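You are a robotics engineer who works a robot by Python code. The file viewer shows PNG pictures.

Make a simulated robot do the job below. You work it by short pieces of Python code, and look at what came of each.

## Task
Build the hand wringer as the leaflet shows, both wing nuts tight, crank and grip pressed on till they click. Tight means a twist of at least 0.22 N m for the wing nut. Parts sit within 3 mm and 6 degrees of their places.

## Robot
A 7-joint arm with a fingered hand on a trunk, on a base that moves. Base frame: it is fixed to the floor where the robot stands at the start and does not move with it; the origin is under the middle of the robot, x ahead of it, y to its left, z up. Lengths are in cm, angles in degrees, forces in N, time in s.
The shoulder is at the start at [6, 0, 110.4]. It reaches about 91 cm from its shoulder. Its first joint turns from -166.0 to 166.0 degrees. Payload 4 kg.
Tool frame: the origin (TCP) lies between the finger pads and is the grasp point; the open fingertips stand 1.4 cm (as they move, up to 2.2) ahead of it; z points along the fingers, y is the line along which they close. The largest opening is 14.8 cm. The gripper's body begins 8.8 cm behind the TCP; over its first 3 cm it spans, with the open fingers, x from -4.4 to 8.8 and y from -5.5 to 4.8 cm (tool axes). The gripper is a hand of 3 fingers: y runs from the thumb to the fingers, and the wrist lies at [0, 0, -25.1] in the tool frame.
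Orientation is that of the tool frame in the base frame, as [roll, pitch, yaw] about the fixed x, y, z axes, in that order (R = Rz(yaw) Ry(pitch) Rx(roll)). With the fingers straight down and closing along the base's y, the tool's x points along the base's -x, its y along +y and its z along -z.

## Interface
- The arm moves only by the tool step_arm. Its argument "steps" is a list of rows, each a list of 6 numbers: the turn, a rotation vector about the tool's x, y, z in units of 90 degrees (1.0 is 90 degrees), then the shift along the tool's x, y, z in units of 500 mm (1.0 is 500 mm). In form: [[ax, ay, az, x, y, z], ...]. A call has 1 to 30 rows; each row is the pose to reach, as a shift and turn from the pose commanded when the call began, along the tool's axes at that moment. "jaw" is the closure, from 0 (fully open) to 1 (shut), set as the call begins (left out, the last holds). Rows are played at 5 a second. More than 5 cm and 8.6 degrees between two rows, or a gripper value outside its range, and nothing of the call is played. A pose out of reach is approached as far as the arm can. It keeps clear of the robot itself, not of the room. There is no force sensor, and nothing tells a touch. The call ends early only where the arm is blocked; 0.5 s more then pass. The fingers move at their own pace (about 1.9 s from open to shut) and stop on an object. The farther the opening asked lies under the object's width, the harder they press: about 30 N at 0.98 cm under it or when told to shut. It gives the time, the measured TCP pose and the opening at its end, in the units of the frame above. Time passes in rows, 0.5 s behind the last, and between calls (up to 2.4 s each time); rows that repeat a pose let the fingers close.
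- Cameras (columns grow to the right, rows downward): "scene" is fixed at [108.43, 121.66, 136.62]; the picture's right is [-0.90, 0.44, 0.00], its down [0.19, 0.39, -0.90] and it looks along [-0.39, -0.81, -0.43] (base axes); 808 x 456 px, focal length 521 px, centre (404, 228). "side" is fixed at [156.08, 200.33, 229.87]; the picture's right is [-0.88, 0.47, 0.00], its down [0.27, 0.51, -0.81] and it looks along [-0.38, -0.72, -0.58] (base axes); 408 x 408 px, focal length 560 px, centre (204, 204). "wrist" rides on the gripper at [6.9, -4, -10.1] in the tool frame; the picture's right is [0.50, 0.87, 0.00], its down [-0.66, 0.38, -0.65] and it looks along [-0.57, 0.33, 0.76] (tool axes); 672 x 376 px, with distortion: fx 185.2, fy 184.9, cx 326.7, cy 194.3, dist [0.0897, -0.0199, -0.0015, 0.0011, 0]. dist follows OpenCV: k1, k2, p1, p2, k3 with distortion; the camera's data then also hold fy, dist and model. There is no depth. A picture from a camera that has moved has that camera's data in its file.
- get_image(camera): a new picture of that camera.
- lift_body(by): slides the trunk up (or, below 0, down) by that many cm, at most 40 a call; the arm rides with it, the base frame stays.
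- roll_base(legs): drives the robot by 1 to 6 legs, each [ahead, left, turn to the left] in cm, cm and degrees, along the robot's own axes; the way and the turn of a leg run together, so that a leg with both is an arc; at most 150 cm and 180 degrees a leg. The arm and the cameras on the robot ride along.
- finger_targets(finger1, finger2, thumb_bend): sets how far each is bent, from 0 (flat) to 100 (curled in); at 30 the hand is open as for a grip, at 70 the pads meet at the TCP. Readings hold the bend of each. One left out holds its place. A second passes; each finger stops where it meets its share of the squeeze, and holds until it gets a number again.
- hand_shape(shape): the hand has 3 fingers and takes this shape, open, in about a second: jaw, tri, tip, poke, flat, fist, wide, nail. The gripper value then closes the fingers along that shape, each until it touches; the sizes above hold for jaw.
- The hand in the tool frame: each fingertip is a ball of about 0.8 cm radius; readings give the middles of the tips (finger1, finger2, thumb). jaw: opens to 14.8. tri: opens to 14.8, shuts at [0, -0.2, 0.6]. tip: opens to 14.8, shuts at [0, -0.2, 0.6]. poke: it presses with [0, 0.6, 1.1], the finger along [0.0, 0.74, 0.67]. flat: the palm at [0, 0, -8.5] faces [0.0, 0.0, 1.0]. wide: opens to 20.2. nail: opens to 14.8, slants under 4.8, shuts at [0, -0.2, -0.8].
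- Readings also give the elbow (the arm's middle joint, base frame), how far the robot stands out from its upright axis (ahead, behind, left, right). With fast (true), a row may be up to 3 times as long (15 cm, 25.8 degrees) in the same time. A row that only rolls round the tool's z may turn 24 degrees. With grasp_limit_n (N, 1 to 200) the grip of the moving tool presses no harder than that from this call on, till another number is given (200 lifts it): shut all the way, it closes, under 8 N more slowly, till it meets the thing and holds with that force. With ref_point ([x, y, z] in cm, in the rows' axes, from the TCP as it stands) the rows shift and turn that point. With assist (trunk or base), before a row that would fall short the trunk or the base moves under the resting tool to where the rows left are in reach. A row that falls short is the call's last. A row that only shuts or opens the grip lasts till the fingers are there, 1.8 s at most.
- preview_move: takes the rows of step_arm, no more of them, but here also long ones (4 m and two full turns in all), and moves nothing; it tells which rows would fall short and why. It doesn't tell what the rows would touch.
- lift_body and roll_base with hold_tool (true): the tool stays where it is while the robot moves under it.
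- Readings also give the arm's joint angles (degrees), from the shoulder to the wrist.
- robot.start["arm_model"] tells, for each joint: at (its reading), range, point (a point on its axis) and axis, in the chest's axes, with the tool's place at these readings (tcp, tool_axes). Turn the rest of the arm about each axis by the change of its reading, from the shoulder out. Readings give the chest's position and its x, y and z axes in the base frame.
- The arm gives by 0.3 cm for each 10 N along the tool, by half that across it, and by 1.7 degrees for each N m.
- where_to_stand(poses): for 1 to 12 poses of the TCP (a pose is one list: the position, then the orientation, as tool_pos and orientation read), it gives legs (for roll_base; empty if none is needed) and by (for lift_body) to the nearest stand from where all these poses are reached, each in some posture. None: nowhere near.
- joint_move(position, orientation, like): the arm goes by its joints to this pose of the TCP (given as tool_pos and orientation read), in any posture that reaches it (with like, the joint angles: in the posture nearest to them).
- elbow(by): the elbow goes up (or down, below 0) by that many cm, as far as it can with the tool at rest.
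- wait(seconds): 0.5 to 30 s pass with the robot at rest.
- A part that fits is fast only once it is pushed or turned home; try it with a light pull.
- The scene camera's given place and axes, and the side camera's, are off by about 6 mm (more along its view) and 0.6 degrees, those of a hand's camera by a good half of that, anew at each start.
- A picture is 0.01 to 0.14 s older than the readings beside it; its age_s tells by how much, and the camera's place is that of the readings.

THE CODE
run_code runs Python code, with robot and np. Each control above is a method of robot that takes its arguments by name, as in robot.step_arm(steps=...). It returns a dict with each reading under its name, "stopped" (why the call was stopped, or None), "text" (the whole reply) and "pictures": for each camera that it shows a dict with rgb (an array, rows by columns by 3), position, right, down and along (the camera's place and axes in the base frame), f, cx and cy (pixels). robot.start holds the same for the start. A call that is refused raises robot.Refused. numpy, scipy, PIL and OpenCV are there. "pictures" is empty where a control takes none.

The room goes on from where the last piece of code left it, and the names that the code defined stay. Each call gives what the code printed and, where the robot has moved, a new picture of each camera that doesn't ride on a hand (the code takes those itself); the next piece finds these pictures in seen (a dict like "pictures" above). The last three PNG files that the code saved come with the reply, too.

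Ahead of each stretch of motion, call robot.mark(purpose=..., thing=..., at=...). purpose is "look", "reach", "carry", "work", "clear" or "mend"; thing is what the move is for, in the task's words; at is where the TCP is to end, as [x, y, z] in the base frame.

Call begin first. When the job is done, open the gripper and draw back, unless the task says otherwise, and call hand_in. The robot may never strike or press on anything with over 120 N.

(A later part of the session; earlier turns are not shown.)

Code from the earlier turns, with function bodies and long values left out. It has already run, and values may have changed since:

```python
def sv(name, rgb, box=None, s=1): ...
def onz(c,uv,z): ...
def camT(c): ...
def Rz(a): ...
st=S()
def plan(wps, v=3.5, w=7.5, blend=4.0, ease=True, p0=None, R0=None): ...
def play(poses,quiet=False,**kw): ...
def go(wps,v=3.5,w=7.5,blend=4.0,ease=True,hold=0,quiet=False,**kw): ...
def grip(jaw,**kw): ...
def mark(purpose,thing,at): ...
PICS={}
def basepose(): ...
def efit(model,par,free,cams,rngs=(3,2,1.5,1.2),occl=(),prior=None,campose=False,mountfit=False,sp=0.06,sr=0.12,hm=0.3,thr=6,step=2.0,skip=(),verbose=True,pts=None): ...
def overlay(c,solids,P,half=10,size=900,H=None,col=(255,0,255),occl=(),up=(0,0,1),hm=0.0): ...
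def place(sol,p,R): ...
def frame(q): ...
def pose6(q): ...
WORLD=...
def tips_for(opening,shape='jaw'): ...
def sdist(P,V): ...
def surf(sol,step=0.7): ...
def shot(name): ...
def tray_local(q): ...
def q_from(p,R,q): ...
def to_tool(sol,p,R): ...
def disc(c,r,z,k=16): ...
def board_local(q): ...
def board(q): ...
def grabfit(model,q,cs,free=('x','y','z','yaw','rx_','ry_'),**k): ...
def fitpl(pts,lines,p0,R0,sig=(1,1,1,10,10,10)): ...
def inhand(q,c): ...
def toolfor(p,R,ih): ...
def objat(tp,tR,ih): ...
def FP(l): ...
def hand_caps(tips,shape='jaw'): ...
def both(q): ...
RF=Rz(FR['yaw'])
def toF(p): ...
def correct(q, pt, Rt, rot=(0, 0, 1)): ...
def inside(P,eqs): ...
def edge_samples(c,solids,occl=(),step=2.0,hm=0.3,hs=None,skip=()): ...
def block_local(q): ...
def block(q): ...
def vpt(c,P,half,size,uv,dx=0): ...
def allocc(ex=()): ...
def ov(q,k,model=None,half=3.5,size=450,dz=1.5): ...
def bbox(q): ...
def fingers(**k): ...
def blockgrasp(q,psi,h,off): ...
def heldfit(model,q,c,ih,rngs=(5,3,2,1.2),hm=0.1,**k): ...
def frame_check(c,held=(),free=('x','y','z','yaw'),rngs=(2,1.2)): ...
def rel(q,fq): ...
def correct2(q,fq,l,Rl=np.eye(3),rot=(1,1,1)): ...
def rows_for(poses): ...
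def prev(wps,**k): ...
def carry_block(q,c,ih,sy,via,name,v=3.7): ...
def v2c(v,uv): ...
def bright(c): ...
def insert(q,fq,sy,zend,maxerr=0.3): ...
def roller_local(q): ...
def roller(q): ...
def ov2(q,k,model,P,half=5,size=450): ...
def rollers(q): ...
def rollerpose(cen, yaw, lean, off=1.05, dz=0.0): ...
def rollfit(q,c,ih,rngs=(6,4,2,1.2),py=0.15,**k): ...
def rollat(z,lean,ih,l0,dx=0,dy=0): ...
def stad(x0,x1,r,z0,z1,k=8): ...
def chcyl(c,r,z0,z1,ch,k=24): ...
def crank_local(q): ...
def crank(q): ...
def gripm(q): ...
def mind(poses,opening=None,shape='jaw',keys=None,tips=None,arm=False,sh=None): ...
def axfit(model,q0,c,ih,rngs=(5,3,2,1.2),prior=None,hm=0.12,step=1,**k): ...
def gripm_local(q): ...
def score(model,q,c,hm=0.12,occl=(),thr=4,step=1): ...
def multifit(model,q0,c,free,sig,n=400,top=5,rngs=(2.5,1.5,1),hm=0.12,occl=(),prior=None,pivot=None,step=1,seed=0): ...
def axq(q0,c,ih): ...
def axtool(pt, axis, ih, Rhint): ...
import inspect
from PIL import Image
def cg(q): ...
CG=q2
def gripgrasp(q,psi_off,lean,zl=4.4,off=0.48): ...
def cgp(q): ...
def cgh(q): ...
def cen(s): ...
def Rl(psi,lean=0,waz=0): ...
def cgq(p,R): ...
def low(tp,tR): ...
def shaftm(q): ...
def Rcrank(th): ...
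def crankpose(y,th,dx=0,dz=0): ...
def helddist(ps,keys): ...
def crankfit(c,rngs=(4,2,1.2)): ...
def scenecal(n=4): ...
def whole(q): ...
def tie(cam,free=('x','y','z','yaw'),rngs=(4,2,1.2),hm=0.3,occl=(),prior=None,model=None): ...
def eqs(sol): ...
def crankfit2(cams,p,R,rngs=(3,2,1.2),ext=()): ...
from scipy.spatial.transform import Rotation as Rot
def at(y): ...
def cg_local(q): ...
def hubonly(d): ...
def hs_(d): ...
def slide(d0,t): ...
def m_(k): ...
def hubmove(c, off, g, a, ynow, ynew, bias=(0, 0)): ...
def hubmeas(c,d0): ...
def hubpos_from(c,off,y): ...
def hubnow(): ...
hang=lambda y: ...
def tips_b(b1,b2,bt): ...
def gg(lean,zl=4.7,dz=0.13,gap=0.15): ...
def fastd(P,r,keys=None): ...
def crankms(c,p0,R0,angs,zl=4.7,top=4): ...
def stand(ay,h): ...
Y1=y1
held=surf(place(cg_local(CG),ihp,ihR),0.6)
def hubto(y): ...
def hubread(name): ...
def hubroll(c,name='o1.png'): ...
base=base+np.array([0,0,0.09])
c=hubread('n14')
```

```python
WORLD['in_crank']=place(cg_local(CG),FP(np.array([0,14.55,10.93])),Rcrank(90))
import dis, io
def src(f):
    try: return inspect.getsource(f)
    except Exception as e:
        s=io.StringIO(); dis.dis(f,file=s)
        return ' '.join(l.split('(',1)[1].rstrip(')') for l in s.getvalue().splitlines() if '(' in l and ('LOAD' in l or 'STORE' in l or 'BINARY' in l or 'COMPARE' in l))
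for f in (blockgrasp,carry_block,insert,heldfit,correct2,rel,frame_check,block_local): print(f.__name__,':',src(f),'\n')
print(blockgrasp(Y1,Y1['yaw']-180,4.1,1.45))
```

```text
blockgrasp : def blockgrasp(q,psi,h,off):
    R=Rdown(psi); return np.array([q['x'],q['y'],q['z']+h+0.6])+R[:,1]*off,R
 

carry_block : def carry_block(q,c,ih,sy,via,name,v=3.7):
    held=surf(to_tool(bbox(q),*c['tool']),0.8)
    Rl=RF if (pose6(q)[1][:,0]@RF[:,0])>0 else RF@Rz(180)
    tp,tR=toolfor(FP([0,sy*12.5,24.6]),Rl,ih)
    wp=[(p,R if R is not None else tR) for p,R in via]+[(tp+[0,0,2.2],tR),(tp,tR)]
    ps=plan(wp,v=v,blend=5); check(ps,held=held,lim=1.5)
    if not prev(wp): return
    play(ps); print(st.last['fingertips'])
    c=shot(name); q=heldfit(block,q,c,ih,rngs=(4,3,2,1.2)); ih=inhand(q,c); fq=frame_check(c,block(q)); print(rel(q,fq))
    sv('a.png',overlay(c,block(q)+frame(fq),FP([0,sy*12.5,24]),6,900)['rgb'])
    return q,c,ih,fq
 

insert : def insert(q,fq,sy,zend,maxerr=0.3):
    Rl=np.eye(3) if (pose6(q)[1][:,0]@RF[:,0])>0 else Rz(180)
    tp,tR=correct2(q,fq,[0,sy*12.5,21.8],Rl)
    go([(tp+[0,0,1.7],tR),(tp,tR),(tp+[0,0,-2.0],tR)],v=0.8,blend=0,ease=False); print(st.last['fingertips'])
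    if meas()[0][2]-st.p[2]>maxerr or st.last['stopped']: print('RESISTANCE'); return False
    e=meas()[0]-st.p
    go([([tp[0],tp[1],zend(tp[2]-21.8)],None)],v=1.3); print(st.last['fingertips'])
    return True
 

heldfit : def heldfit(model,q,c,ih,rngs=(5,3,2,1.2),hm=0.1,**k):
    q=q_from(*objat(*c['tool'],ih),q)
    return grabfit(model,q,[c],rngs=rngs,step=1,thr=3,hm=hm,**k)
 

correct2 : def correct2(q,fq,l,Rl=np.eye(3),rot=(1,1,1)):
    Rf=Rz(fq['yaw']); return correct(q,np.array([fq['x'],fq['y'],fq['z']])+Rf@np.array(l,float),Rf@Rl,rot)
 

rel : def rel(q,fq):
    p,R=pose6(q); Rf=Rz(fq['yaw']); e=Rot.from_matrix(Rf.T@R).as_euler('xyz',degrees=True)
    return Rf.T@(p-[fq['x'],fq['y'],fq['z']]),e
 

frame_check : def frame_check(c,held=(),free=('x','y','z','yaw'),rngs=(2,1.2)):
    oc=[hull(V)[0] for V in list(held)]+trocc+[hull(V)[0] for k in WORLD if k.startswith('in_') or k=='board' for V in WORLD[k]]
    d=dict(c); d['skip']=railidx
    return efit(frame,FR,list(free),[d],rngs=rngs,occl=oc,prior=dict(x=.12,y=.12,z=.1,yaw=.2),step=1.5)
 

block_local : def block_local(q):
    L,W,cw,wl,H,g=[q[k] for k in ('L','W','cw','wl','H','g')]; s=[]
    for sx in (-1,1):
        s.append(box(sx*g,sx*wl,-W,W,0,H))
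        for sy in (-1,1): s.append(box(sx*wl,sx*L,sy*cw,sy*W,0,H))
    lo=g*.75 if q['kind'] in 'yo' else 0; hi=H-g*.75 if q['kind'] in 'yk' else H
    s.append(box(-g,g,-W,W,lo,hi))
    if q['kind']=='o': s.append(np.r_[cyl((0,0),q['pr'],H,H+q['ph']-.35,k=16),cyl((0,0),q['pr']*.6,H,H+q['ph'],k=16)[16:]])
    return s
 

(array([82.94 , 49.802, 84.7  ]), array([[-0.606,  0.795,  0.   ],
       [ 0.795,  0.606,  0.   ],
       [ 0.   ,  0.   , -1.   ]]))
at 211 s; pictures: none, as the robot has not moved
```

```python
def safe_go(wps,tips,keys=None,lim=0.8,heldpts=None,hkeys=None,hlim=0.8,skip=0,v=3.0,w=7.5,blend=3.0,p0=None,R0=None,run=True,pv=True,**kw):
    global held
    ps=plan(wps,v=v,w=w,blend=blend,p0=p0,R0=R0); keys=keys or list(WORLD)
    m1=mind(ps[skip:],tips=tips,keys=keys,arm=True); ok=m1[0]>=lim; m2=None
    if heldpts is not None:
        held=heldpts; m2=helddist(ps[skip:],hkeys or keys); ok&=m2[0]>=hlim
    print(len(ps),'rows; hand',m1,'held',m2)
    if ok and pv and p0 is None: ok=prev(wps,v=v,w=w,blend=blend)
    if ok and run: play(ps,**kw)
    elif not ok: print('NOT RUN')
    return ok
pg,Rg=blockgrasp(Y1,Y1['yaw']-180,4.1,1.45)
pr_,Rr_=hubto(14.36)
wps=[(pr_+RF[:,1]*3.0,None),(pr_+RF[:,1]*5+np.array([0.3,0,3.2]),Rl(-15,65,85)),(pg+np.array([0,-1,6]),Rl(Y1['yaw']-180,15,80)),(pg+np.array([0,0,3.2]),Rg)]
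tb=tips_for(4.4)
if safe_go(wps,tb,lim=0.5,p0=pr_,R0=Rr_,run=False,v=2.4):
    mark('clear','crank',pr_+RF[:,1]*3)
    play([hubto(14.7),hubto(14.36)])
    grip(1-4.4/20.2)
    mark('reach','yellow block',pg)
    if safe_go(wps,tb,lim=0.5,v=2.4):
        c=shot('y1'); sv('y1.png',c['rgb'][::-1,::-1],s=2)
        Y1=efit(block,Y1,('x','y','yaw'),[c],rngs=(3,2,1.2),hm=0.2,step=1,thr=4)
        sv('o1.png',overlay(c,block(Y1)+WORLD['in_crank'],np.array([82,45,83]),half=9,size=900,hm=0.1)['rgb'])
```

```text
17 rows; hand (0.76, 'in_crank', 'f2distal') held None
t=211.8 T-pos [82.14 36.79 91.07] err [0.  0.2 0.1] rot err [ 0.  -0.1  0.2] open 2.23 bend [66.0, 65.0, 64.0] J [56.7, 72.4, 18.2, 81.8, 36.3, 100.3, 29.8] stopped: None
t=213.2 T-pos [82.17 36.61 91.  ] err [0.03 0.03 0.03] rot err [ 0.  -0.1  0.3] open 4.5 bend [58.0, 58.0, 58.0] J [56.7, 72.3, 18.2, 81.9, 36.3, 100.3, 29.9] stopped: None
17 rows; hand (0.76, 'in_crank', 'f2distal') held None
every row is in reach
t=217.1 T-pos [82.98 49.9  87.84] err [ 0.04  0.1  -0.06] rot err [ 0.   0.1 -0. ] open 4.52 bend [58.0, 58.0, 58.0] J [21.5, 32.7, -15.3, 112.6, 14.0, 36.2, 96.9] stopped: None
x=81.751(0.01) y=49.103(0.01) yaw=127.728(0.28)
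   y1 364 med|e|=0.19
at 217 s; pictures: scene, side, y1.png, o1.png
```

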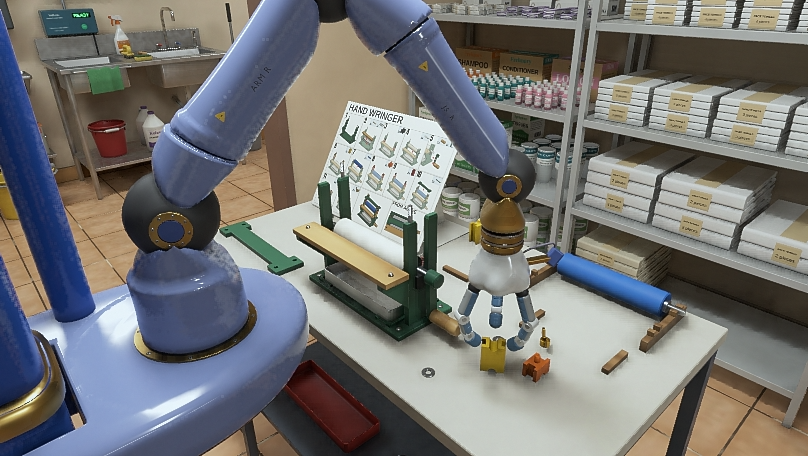

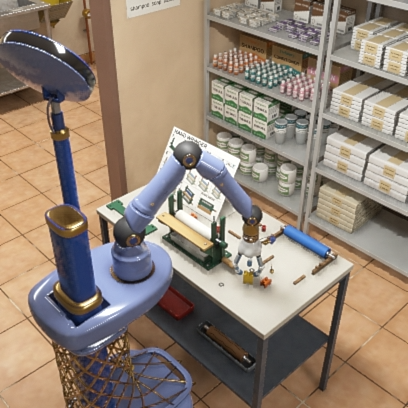

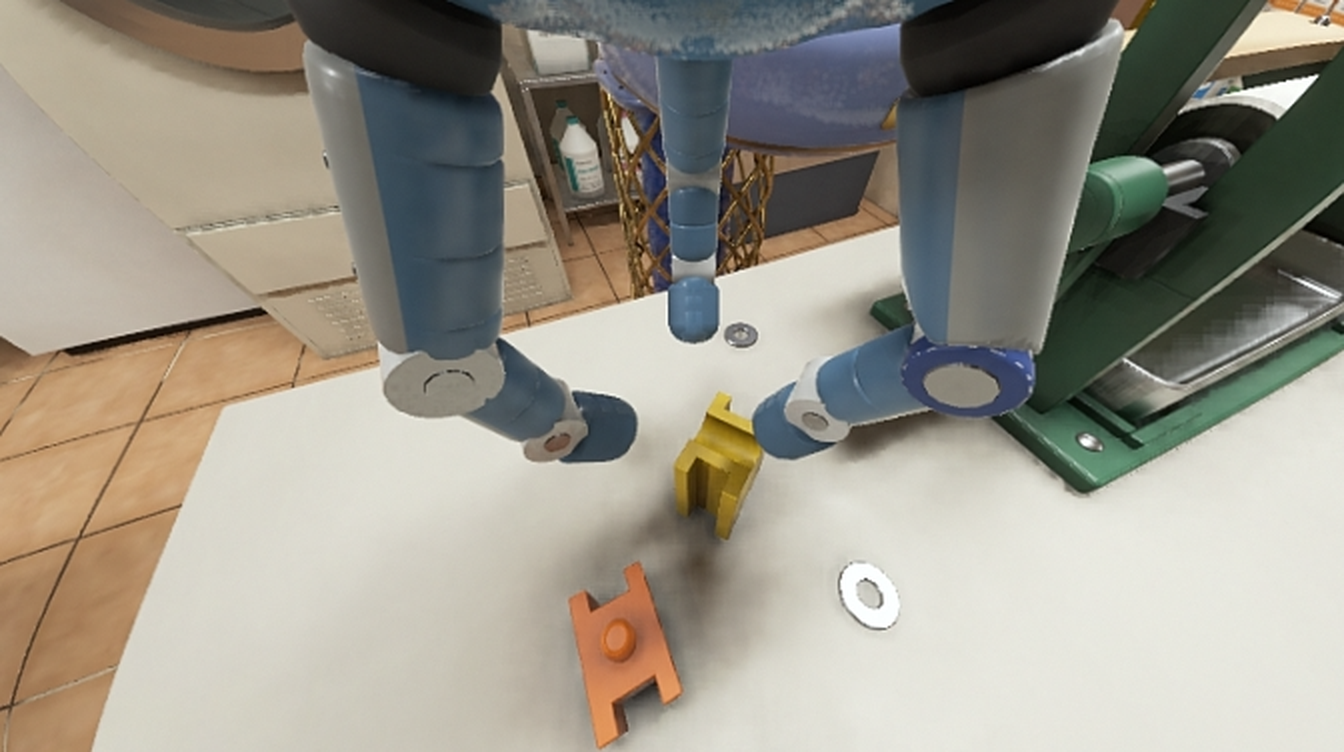

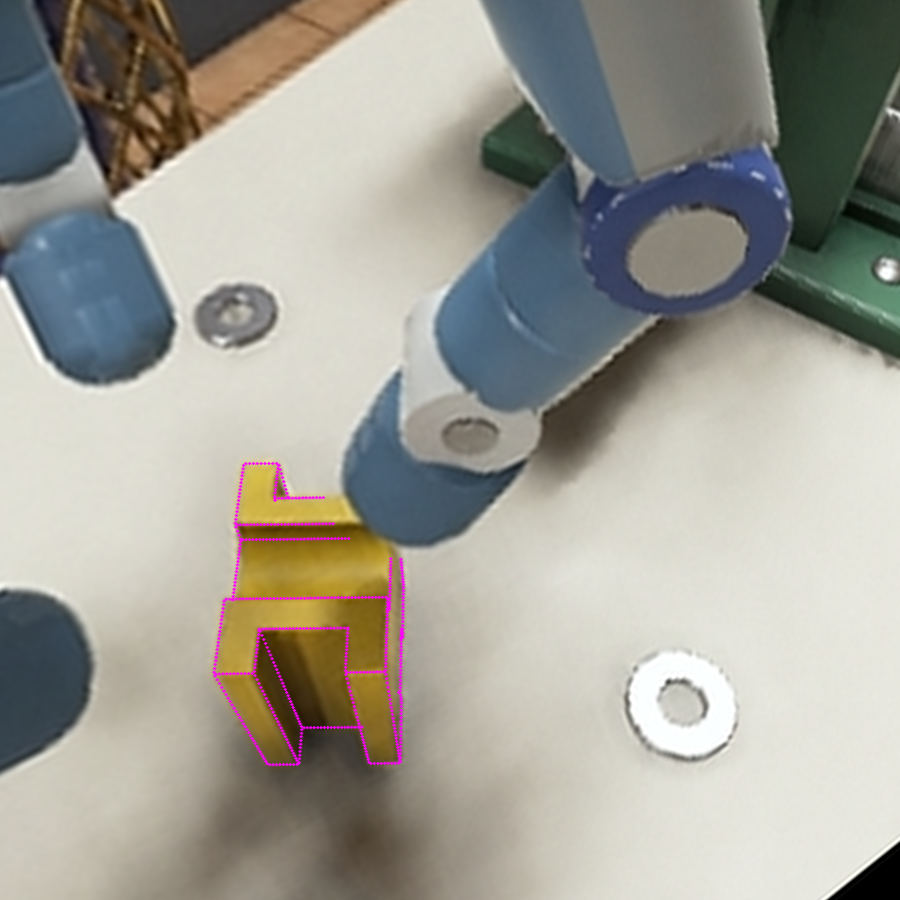

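```python
WORLD['yel1']=block(Y1)
pg,Rg=blockgrasp(Y1,Y1['yaw']-180,3.7,1.45)
print(mind([(pg,Rg)],tips=tips_b(64,64,52),keys=['yel1']),mind([(pg,Rg)],tips=tips_b(64,64,52),keys=[k for k in WORLD if k!='yel1']))
fingers(finger1=64,finger2=64,thumb_bend=52)
go([(pg,Rg)],v=1.4,grasp_limit_n=8)
fingers(finger1=70,finger2=70,thumb_bend=66)
c0=shot('y1g'); ih=inhand(Y1,c0)
mark('carry','yellow block',FP([0,12.5,16.2]))
go([(st.p+np.array([0,0,4.]),None)],v=1.6)
c=shot('y1l'); q=heldfit(block,Y1,c,ih); ih=inhand(q,c); print(ih[0],Rot.from_matrix(ih[1]).as_euler('xyz',degrees=True))
sv('o1.png',overlay(c,block(q),pose6(q)[0]+[0,0,2.5],half=5,size=800,hm=0.1)['rgb'])
```

```text
(0.28, 'yel1', 'f1distal') (2.54, 'org1', 'f1distal')
t=217.9 T-pos [82.97 49.88 87.85] err [ 0.03  0.08 -0.05] rot err [ 0.1  0.1 -0. ] open 3.82 bend [64.0, 64.0, 52.0] J [21.4, 32.7, -15.3, 112.6, 13.9, 36.2, 97.0] stopped: None
[[1.74, 0.97, 0.66], [-1.78, 0.83, 0.6], [0.01, -4.24, 0.61]]
t=219.1 T-pos [82.97 50.17 84.27] err [ 0.07  0.18 -0.03] rot err [ 0.1 -0.  -0. ] open 3.82 bend [64.0, 64.0, 52.0] J [23.2, 37.6, -13.6, 112.4, 15.8, 31.5, 94.6] stopped: None
t=220.3 T-pos [83.05 50.1  84.36] err [0.15 0.11 0.06] rot err [ 0.1 -0.  -0. ] open 2.48 bend [67.0, 68.0, 60.0] J [23.2, 37.5, -13.6, 112.5, 15.8, 31.5, 94.6] stopped: None
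[[0.95, 0.69, 0.56], [-0.95, 0.57, 0.67], [-0.05, -3.23, 0.93]]
t=221.5 T-pos [83.03 50.03 88.36] err [0.14 0.04 0.06] rot err [ 0.2  0.  -0. ] open 2.41 bend [67.0, 68.0, 61.0] J [21.3, 32.4, -15.8, 112.6, 14.1, 36.6, 96.0] stopped: None
x=82.043(0.02) y=49.029(0.02) z=83.984(0.03) yaw=127.716(0.20) rx_=-0.647(0.16) ry_=0.964(0.22)
   y1l 519 med|e|=0.23 
[-0.229 -1.399  4.39 ] [179.418  -1.207   0.078]
at 221 s; pictures: scene, side, o1.png
```

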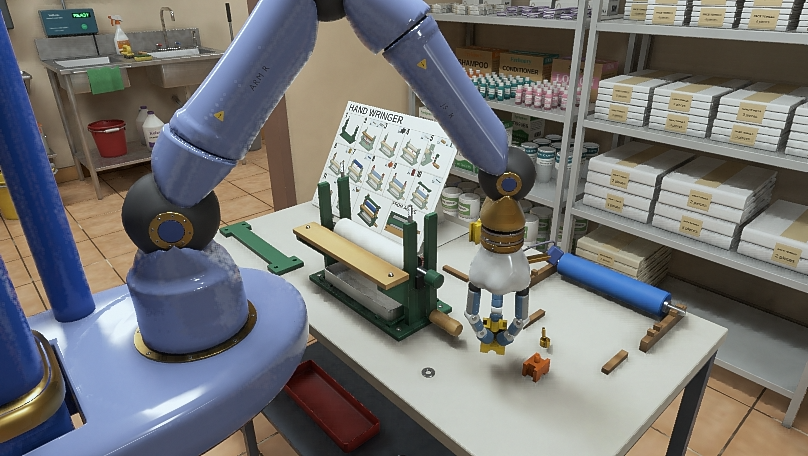

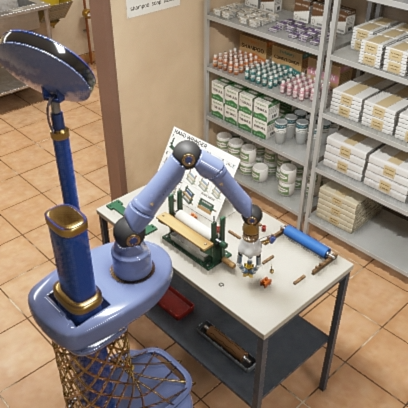

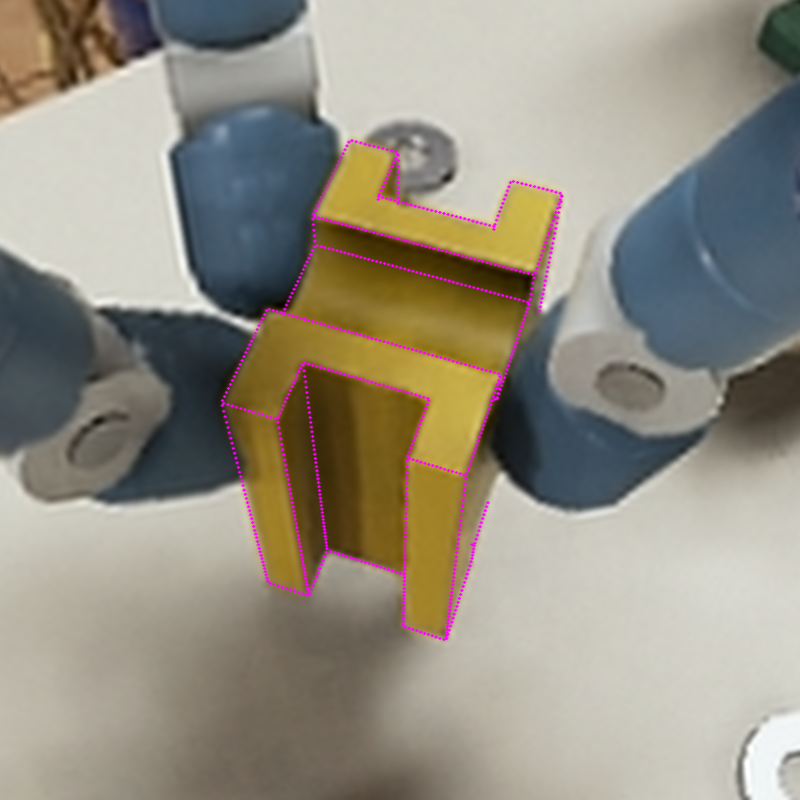

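```python
def carry_block2(q,c,ih,sy,via,name,v=3.7,z=24.6):
    hp=surf(to_tool(bbox(q),*c['tool']),0.8)
    Rl_=RF if (pose6(q)[1][:,0]@RF[:,0])>0 else RF@Rz(180)
    if name.endswith('f'): Rl_=Rl_@Rz(180)
    tp,tR=toolfor(FP([0,sy*12.5,z]),Rl_,ih)
    wp=[(p,R if R is not None else tR) for p,R in via]+[(tp+[0,0,2.0],tR),(tp,tR)]
    if not safe_go(wp,np.array(st.last['fingertips']),heldpts=hp,hlim=0.5,lim=0.8,v=v,blend=5): return
    print(st.last['fingertips'])
    c=shot(name); q=heldfit(block,q,c,ih,rngs=(4,3,2,1.2)); ih=inhand(q,c); fq=frame_check(c,block(q)); print(rel(q,fq))
    sv('a.png',overlay(c,block(q)+frame(fq),FP([0,sy*12.5,24]),6,900)['rgb'])
    return q,c,ih,fq
WORLD.pop('yel1')
out=carry_block2(q,c,ih,1,[(np.array([83,45.5,104.]),Rl(-22))],'y1c')
if out: q,c,ih,fq=out
```

```text
10 rows; hand (3.84, 'frame', 'thumbdistal') held (0.63, 'frame', 9)
every row is in reach
t=223.9 T-pos [ 82.35  33.94 109.24] err [ 0.23 -0.02  0.23] rot err [-0.1  0.1  0.2] open 1.72 bend [70.0, 70.0, 62.0] J [9.8, 2.9, -3.4, 110.6, 1.2, 65.4, 75.4] stopped: None
[[0.71, 0.48, 0.62], [-0.62, 0.45, 0.58], [0.03, -2.7, 0.78]]
x=82.029(0.05) y=32.612(0.02) z=104.981(0.07) yaw=-178.317(0.30) rx_=-2.020(0.28) ry_=-1.846(0.64)
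   y1c 218 med|e|=0.36 
x=82.347(0.01) y=19.991(0.01) z=80.153(0.03) yaw=0.656(0.06)
   y1c 317 med|e|=0.16 
(array([-0.173, 12.624, 24.828]), array([  -2.02 ,   -1.846, -178.973]))
at 224 s; pictures: scene, side, a.png
```

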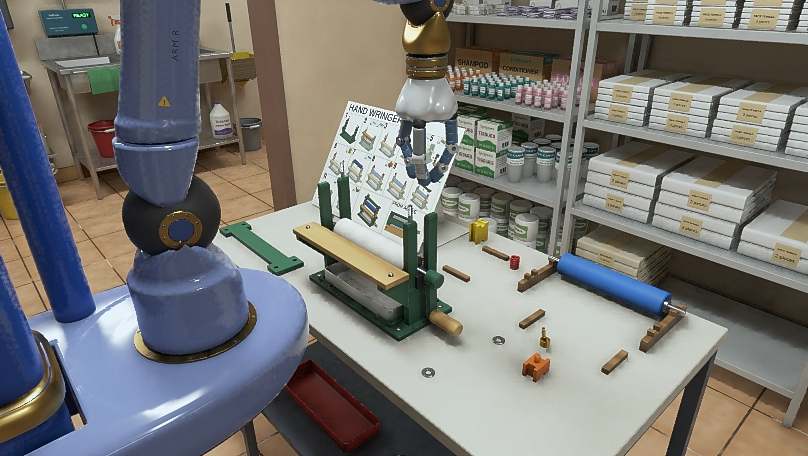

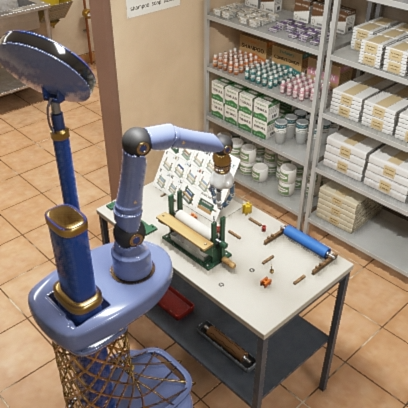

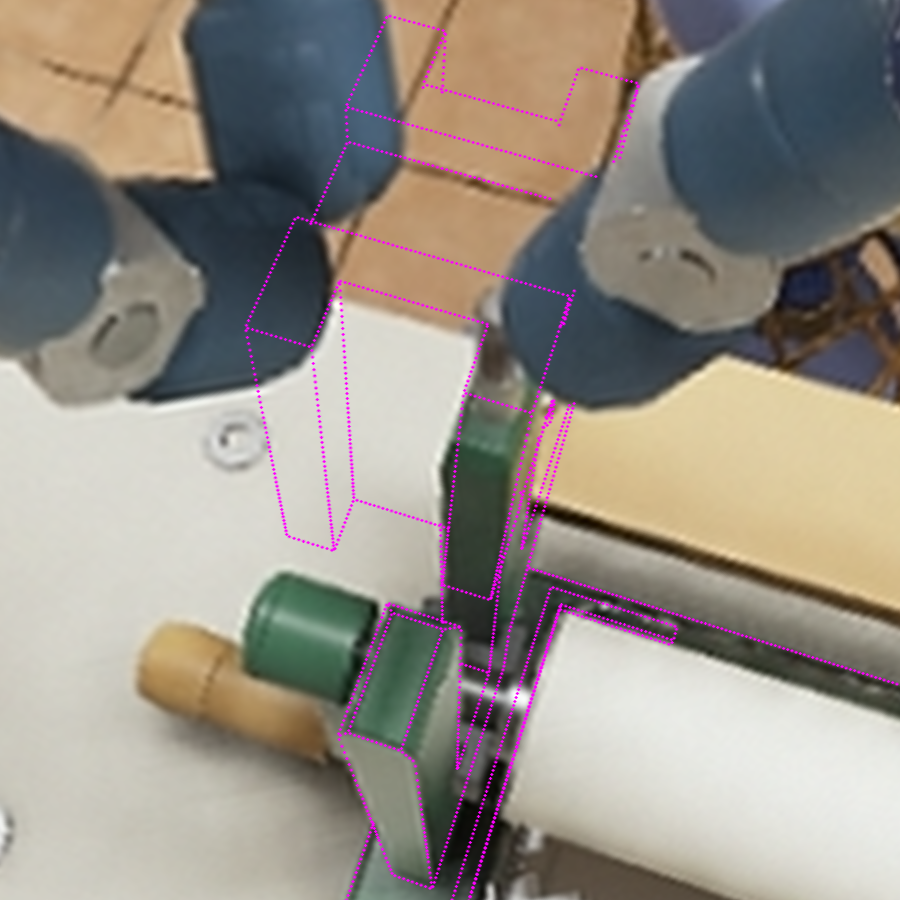

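```python
sv('w.png',c['rgb'][::-1,::-1],s=2)
sc=robot.get_image(camera='scene')['pictures']['scene']; sd=robot.get_image(camera='side')['pictures']['side']
Image.fromarray(sc['rgb']).resize((1616,912),Image.LANCZOS).save('s.png')
Image.fromarray(sd['rgb']).resize((1224,1224),Image.LANCZOS).save('d.png')
```

```text
at 224 s; pictures: w.png, s.png, d.png
```

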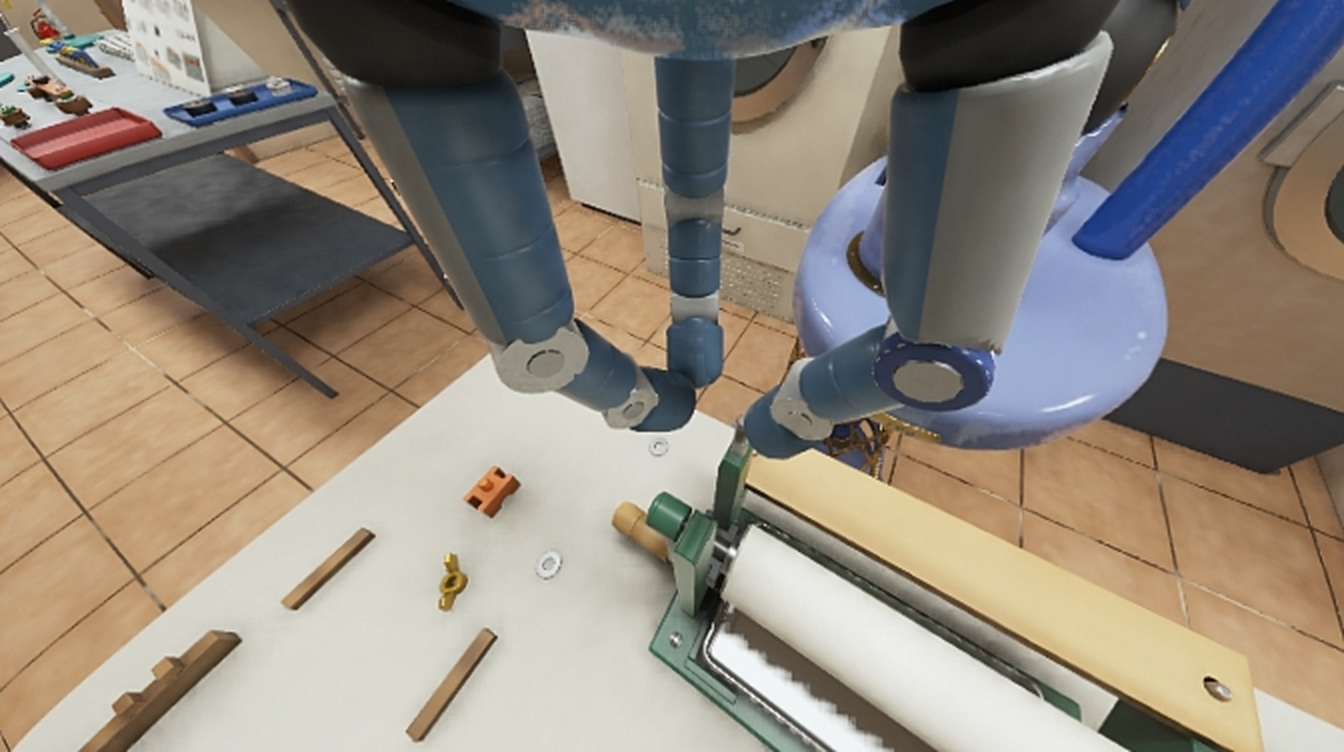

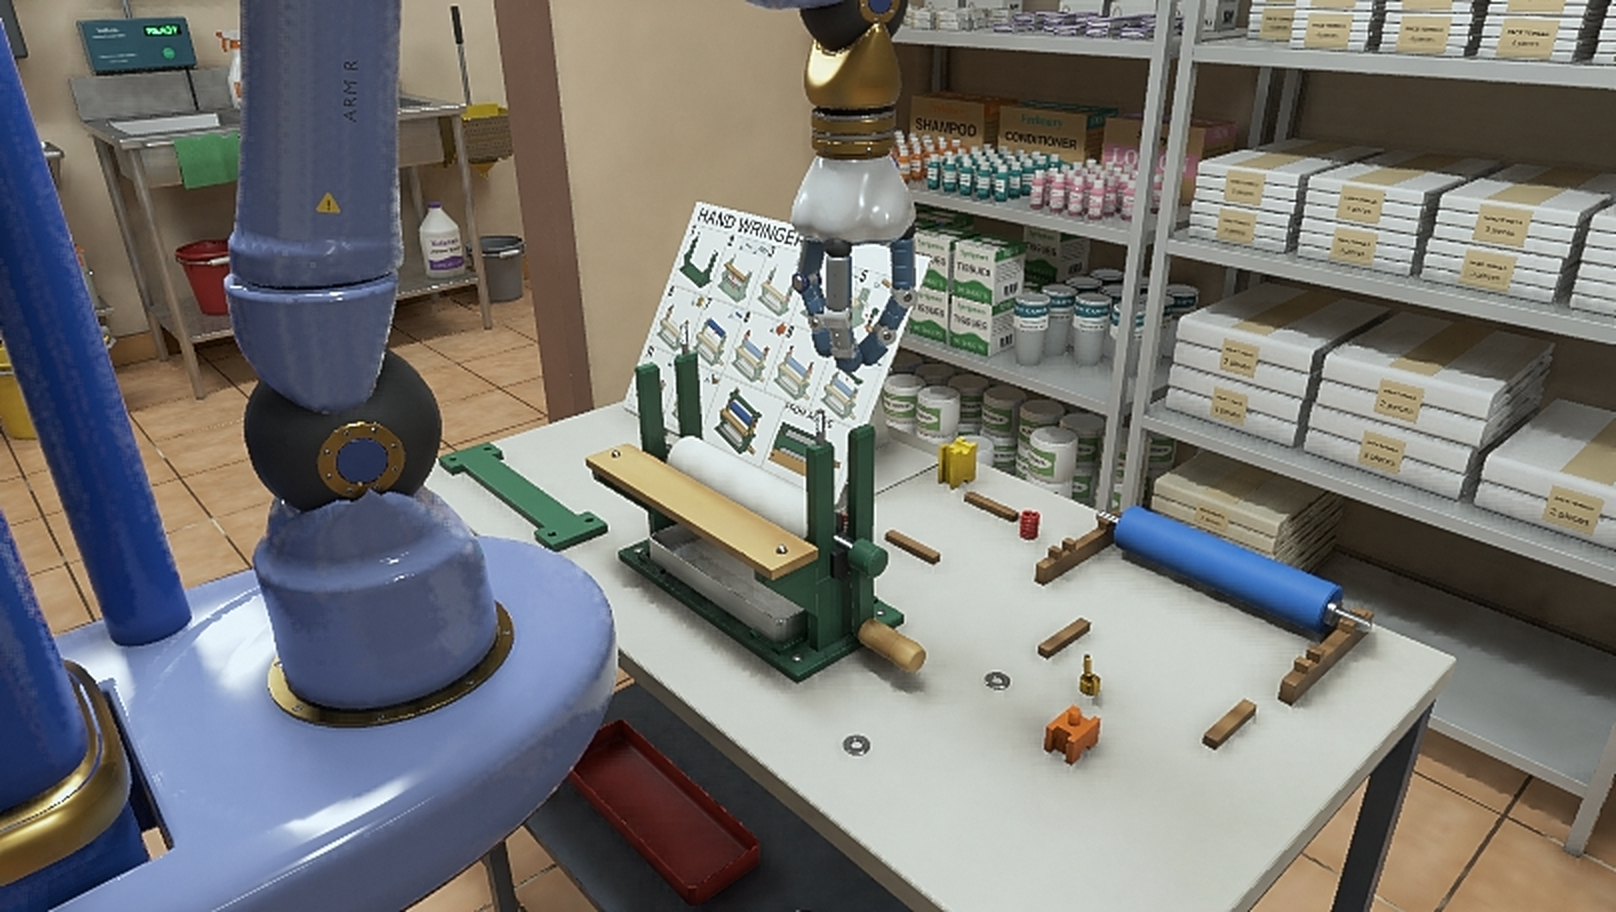

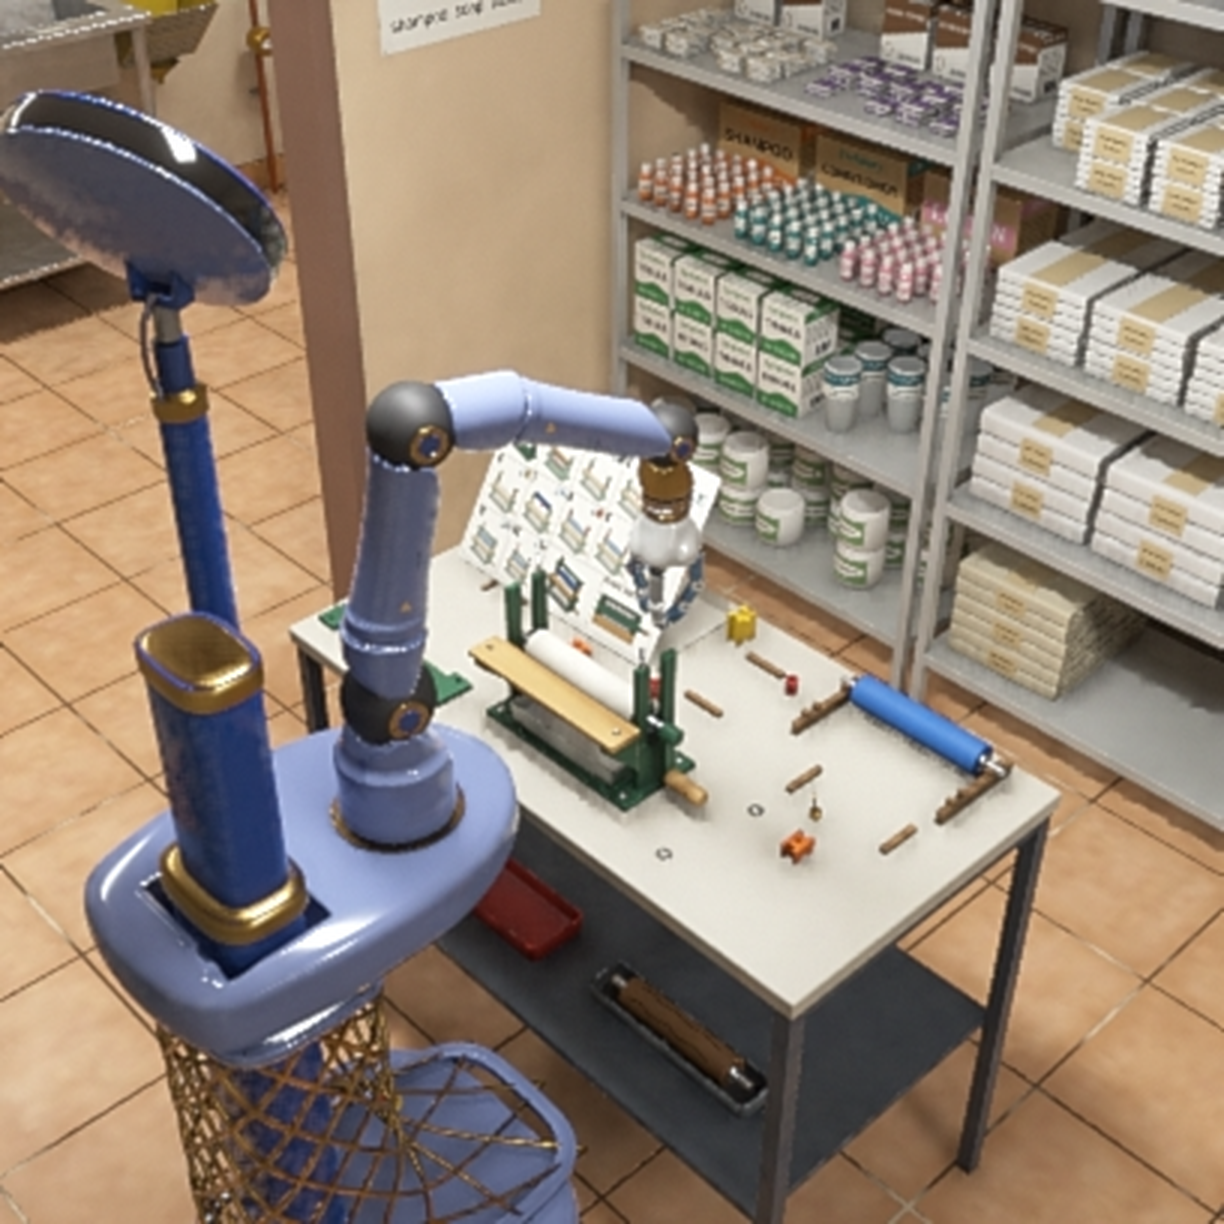

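```python
import cv2
def avg(cam,n=6): 
    ims=[robot.get_image(camera=cam)['pictures'][cam] for _ in range(n)]
    d=dict(ims[0]); d['rgb']=np.mean([i['rgb'].astype(float) for i in ims],0).round().astype(np.uint8); return d
sd=avg('side'); sc=avg('scene'); wr=avg('wrist')
for nm,im in (('side',sd['rgb']),('scene',sc['rgb']),('wrist',wr['rgb'][::-1,::-1])):
    h=cv2.cvtColor(np.ascontiguousarray(im),cv2.COLOR_RGB2HSV); m=((h[...,0]>=22)&(h[...,0]<=32)&(h[...,1]>150)&(h[...,2]>70)).astype(np.uint8)
    n,lab,stt,ce=cv2.connectedComponentsWithStats(m); print(nm,[(int(ce[i][0]),int(ce[i][1]),int(stt[i][4])) for i in range(1,n) if stt[i][4]>=3])
sv('d.png',sd['rgb'],box=(30,250,290,408),s=5.5)
sv('w.png',wr['rgb'][::-1,::-1],box=(330,130,672,376),s=4)
print(list(PICS)[:20], robot.start['pictures'].keys())
```

```text
side [(53, 1, 67), (246, 207, 59)]
scene [(241, 55, 103), (163, 102, 29), (0, 178, 19), (2, 183, 6), (478, 230, 288), (470, 236, 3), (542, 344, 4), (30, 404, 5), (25, 406, 3)]
wrist [(2, 1, 6), (222, 301, 3)]
['w0', 'b1', 'b2', 'b2r', 'b3', 'b4', 'b5', 'b6', 'b7', 'b8', 'd1', 'd2', 'f1', 'f2', 'f3', 'f4', 'f5', 'f6', 'f7', 'f8'] dict_keys(['scene', 'wrist', 'side'])
at 224 s; pictures: d.png, w.png
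```

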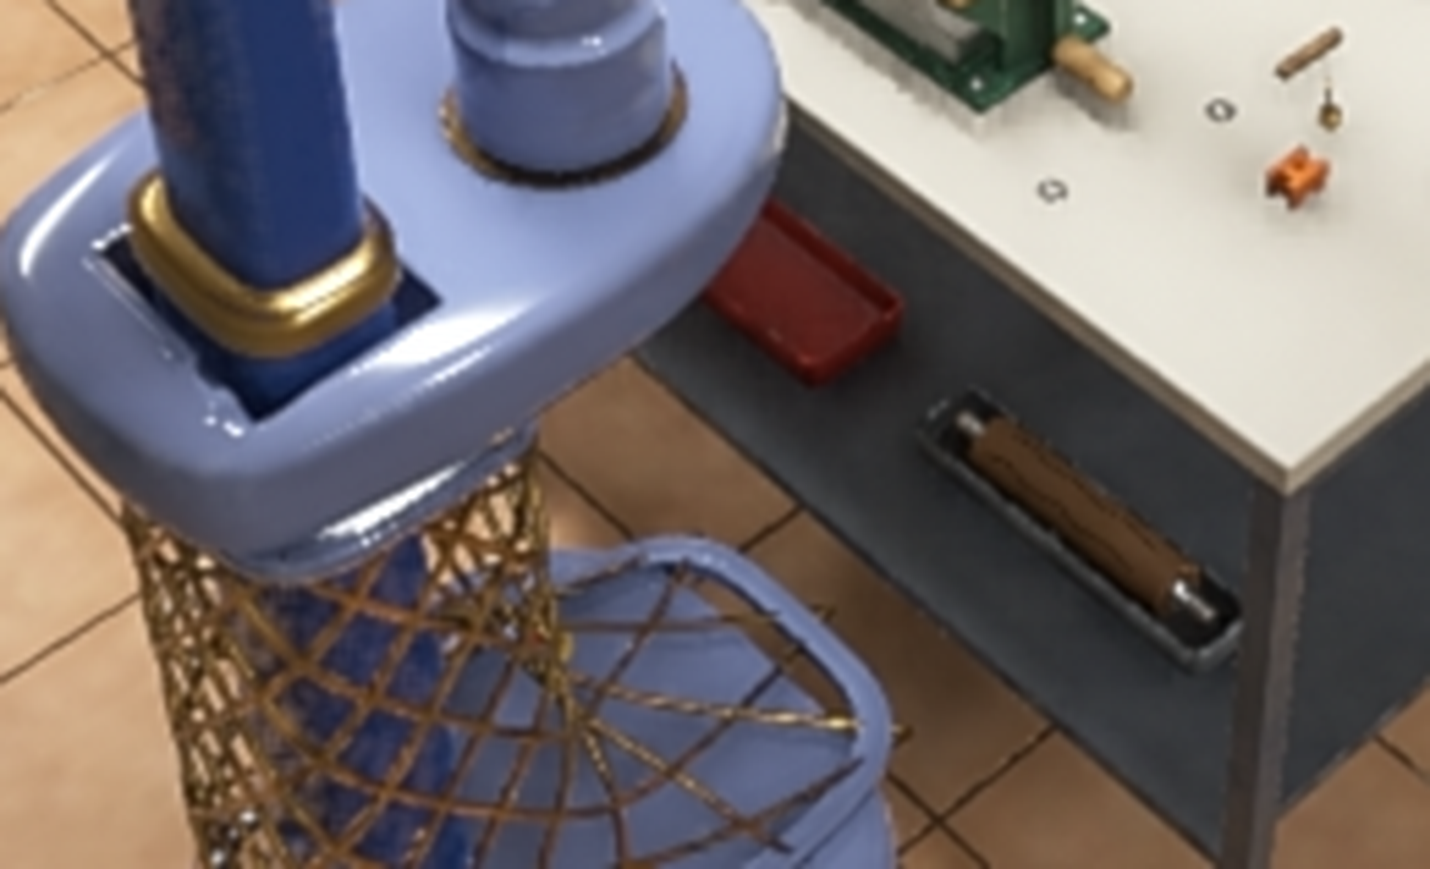

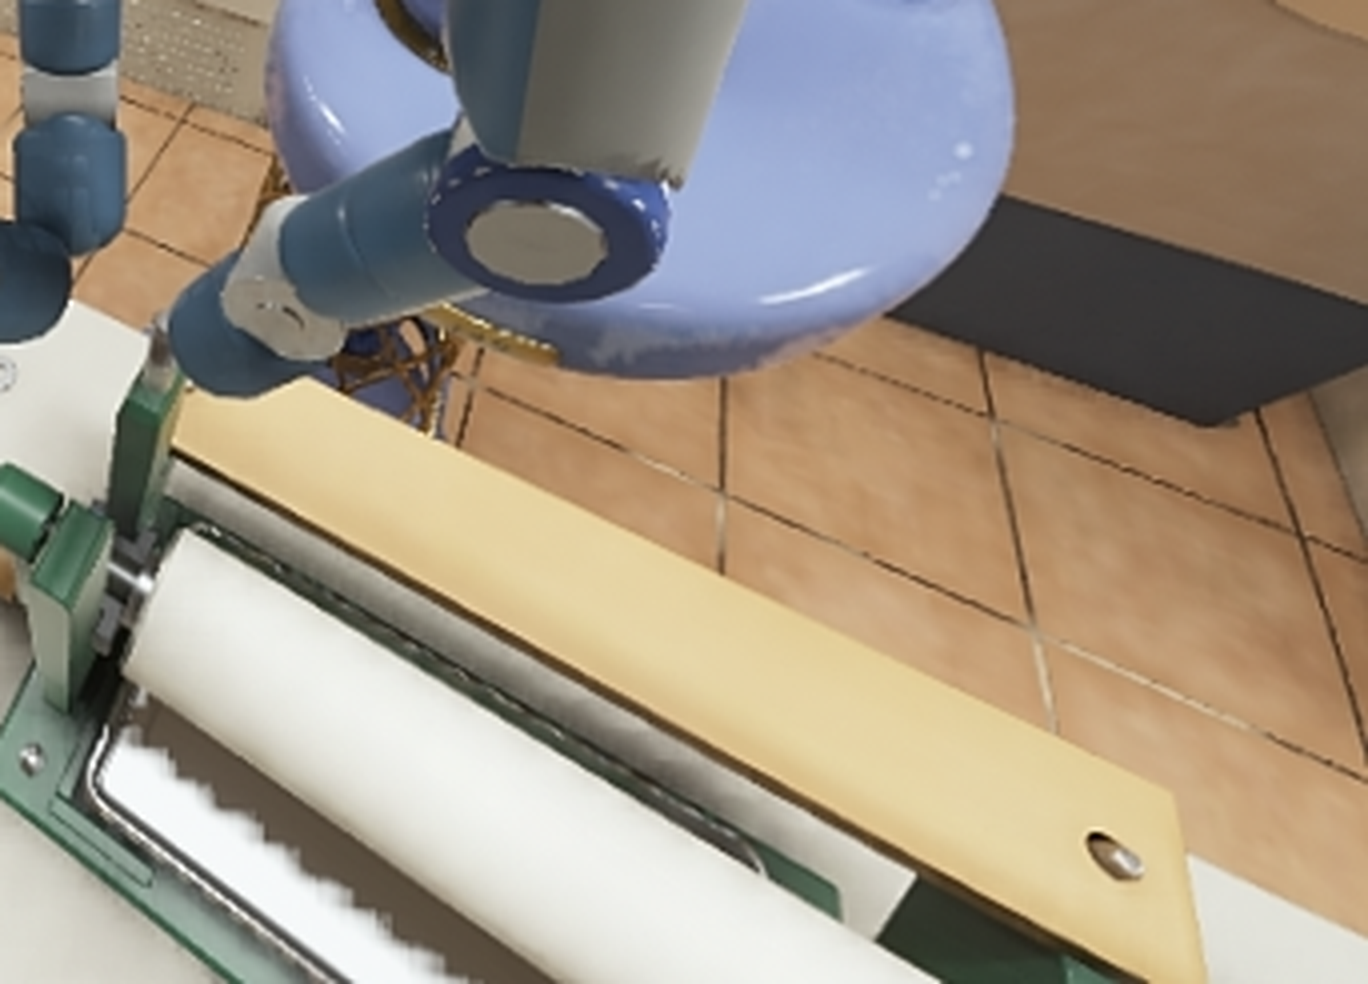

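```python
sd=avg('side',16)
sv('d.png',sd['rgb'],box=(105,340,175,395),s=16)
sT=camT(sd)
for z in (0,10,15,20,25,30,35): print(z,onz(sT,(131.8,367.3),z))
print(basepose(), st.last['stands out'], st.last['trunk travel left (down, up)'])
sv('s0.png',robot.start['pictures']['side']['rgb'],s=3)
```

```text
0 [105.757  -3.374   0.   ]
10 [109.947   3.464  10.   ]
15 [112.042   6.883  15.   ]
20 [114.137  10.302  20.   ]
25 [116.232  13.721  25.   ]
30 [118.327  17.14   30.   ]
35 [120.422  20.559  35.   ]
[np.float64(124.45666832742961), np.float64(26.06274561200683), np.float64(179.94356283647073)] [51.2, 34.2, 34.2, 29.6] [-53.9, 5.1]
at 224 s; pictures: d.png, s0.png
```

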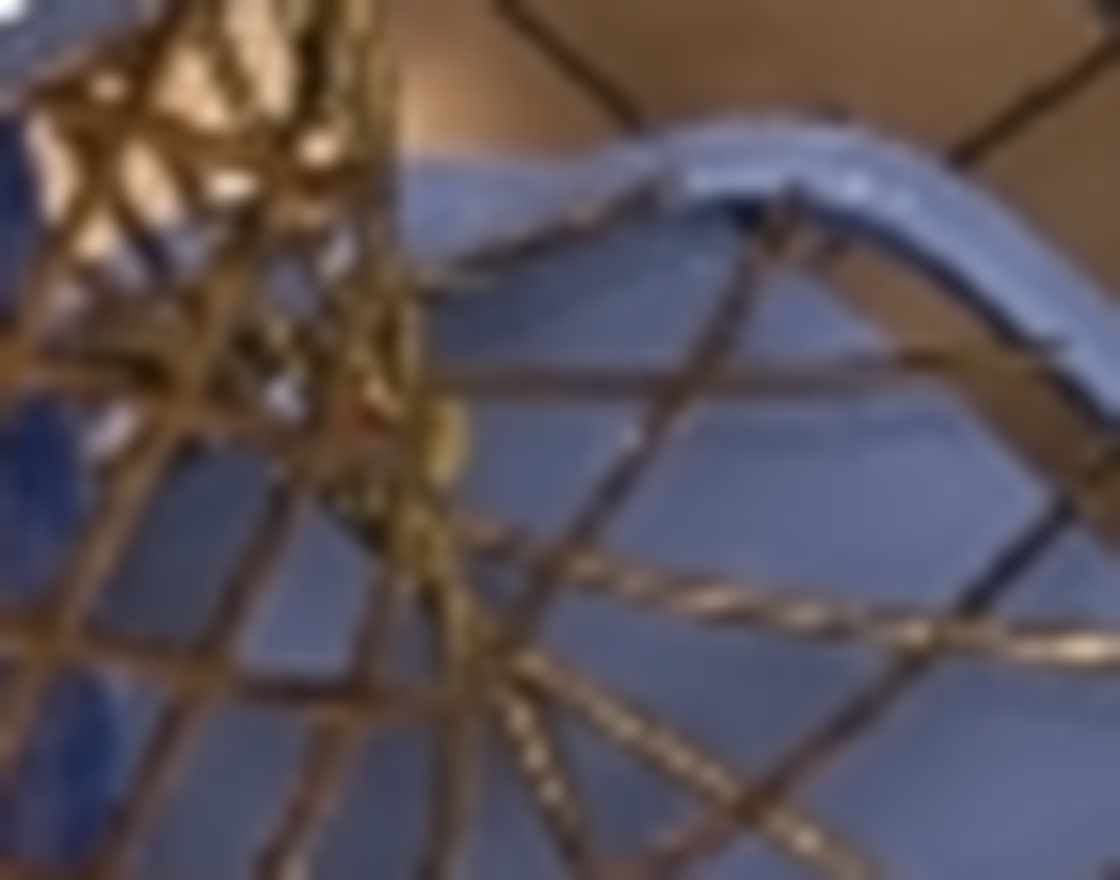

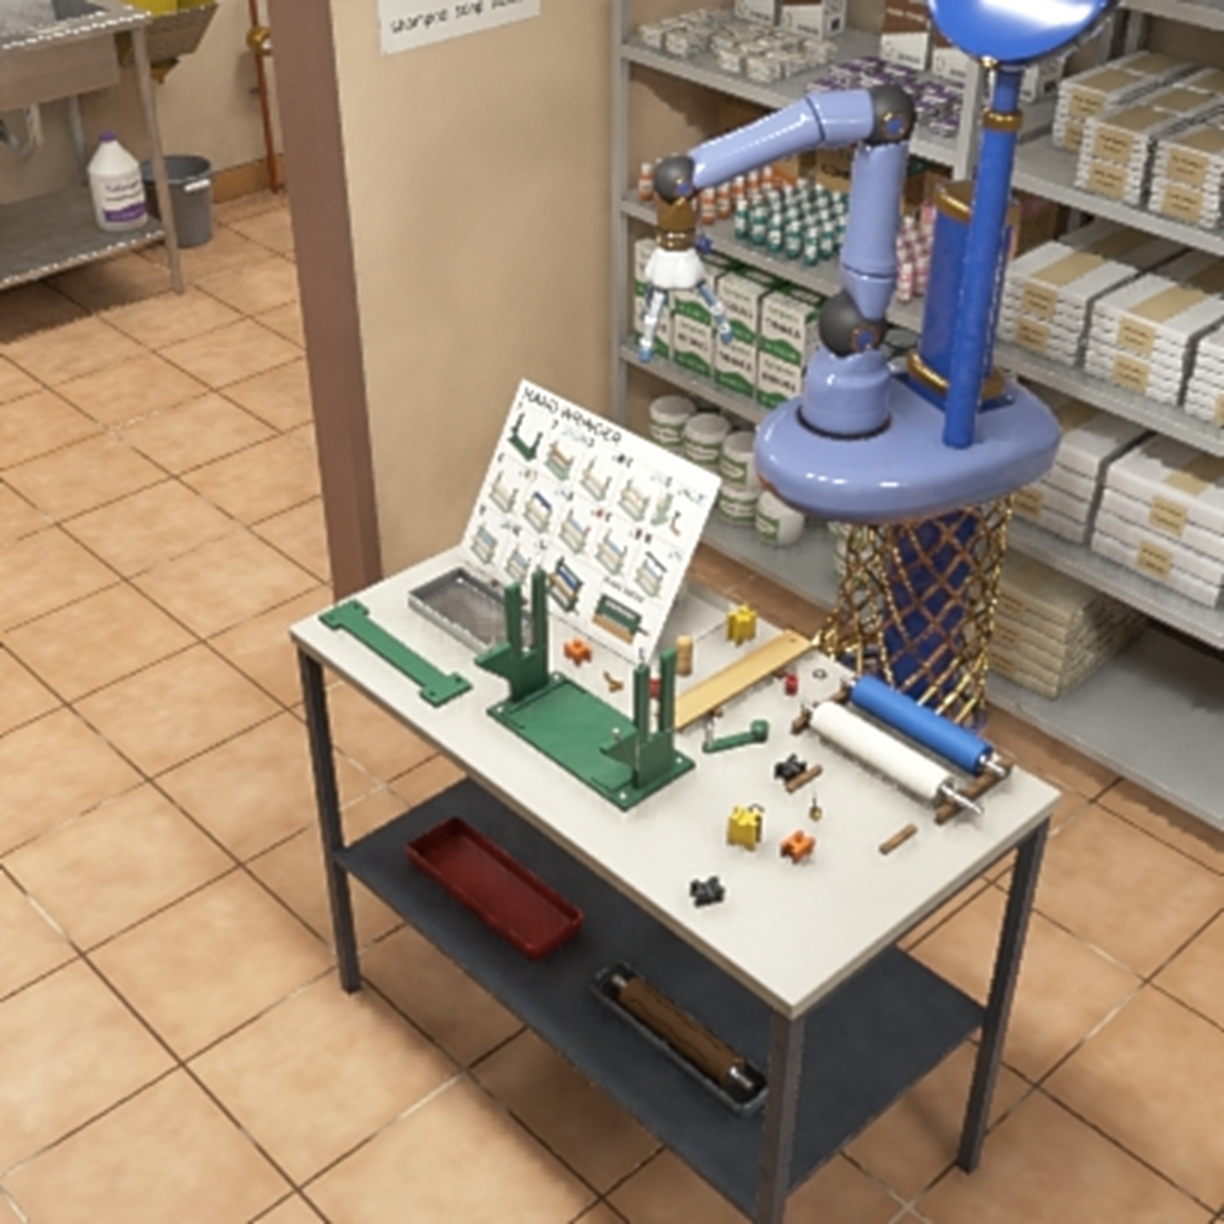

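```python
tb=np.array(st.last['fingertips'])
pl=np.array([72,28,108.]); mark('mend','yellow block, lost: look behind the frame',pl)
if safe_go([(pl,Rl(-70))],tb,lim=1.5,v=2.5):
    c=shot('l1'); sv('l1.png',c['rgb'][::-1,::-1],s=2)
```

```text
11 rows; hand (4.06, 'frame', 'f2distal') held None
every row is in reach
t=226.6 T-pos [ 72.13  28.07 108.17] err [0.13 0.07 0.17] rot err [-0.3  0.1  0.2] open 1.72 bend [70.0, 70.0, 62.0] J [-2.5, 19.4, -6.8, 91.1, 2.7, 69.6, 155.0] stopped: None
at 227 s; pictures: scene, side, l1.png
```

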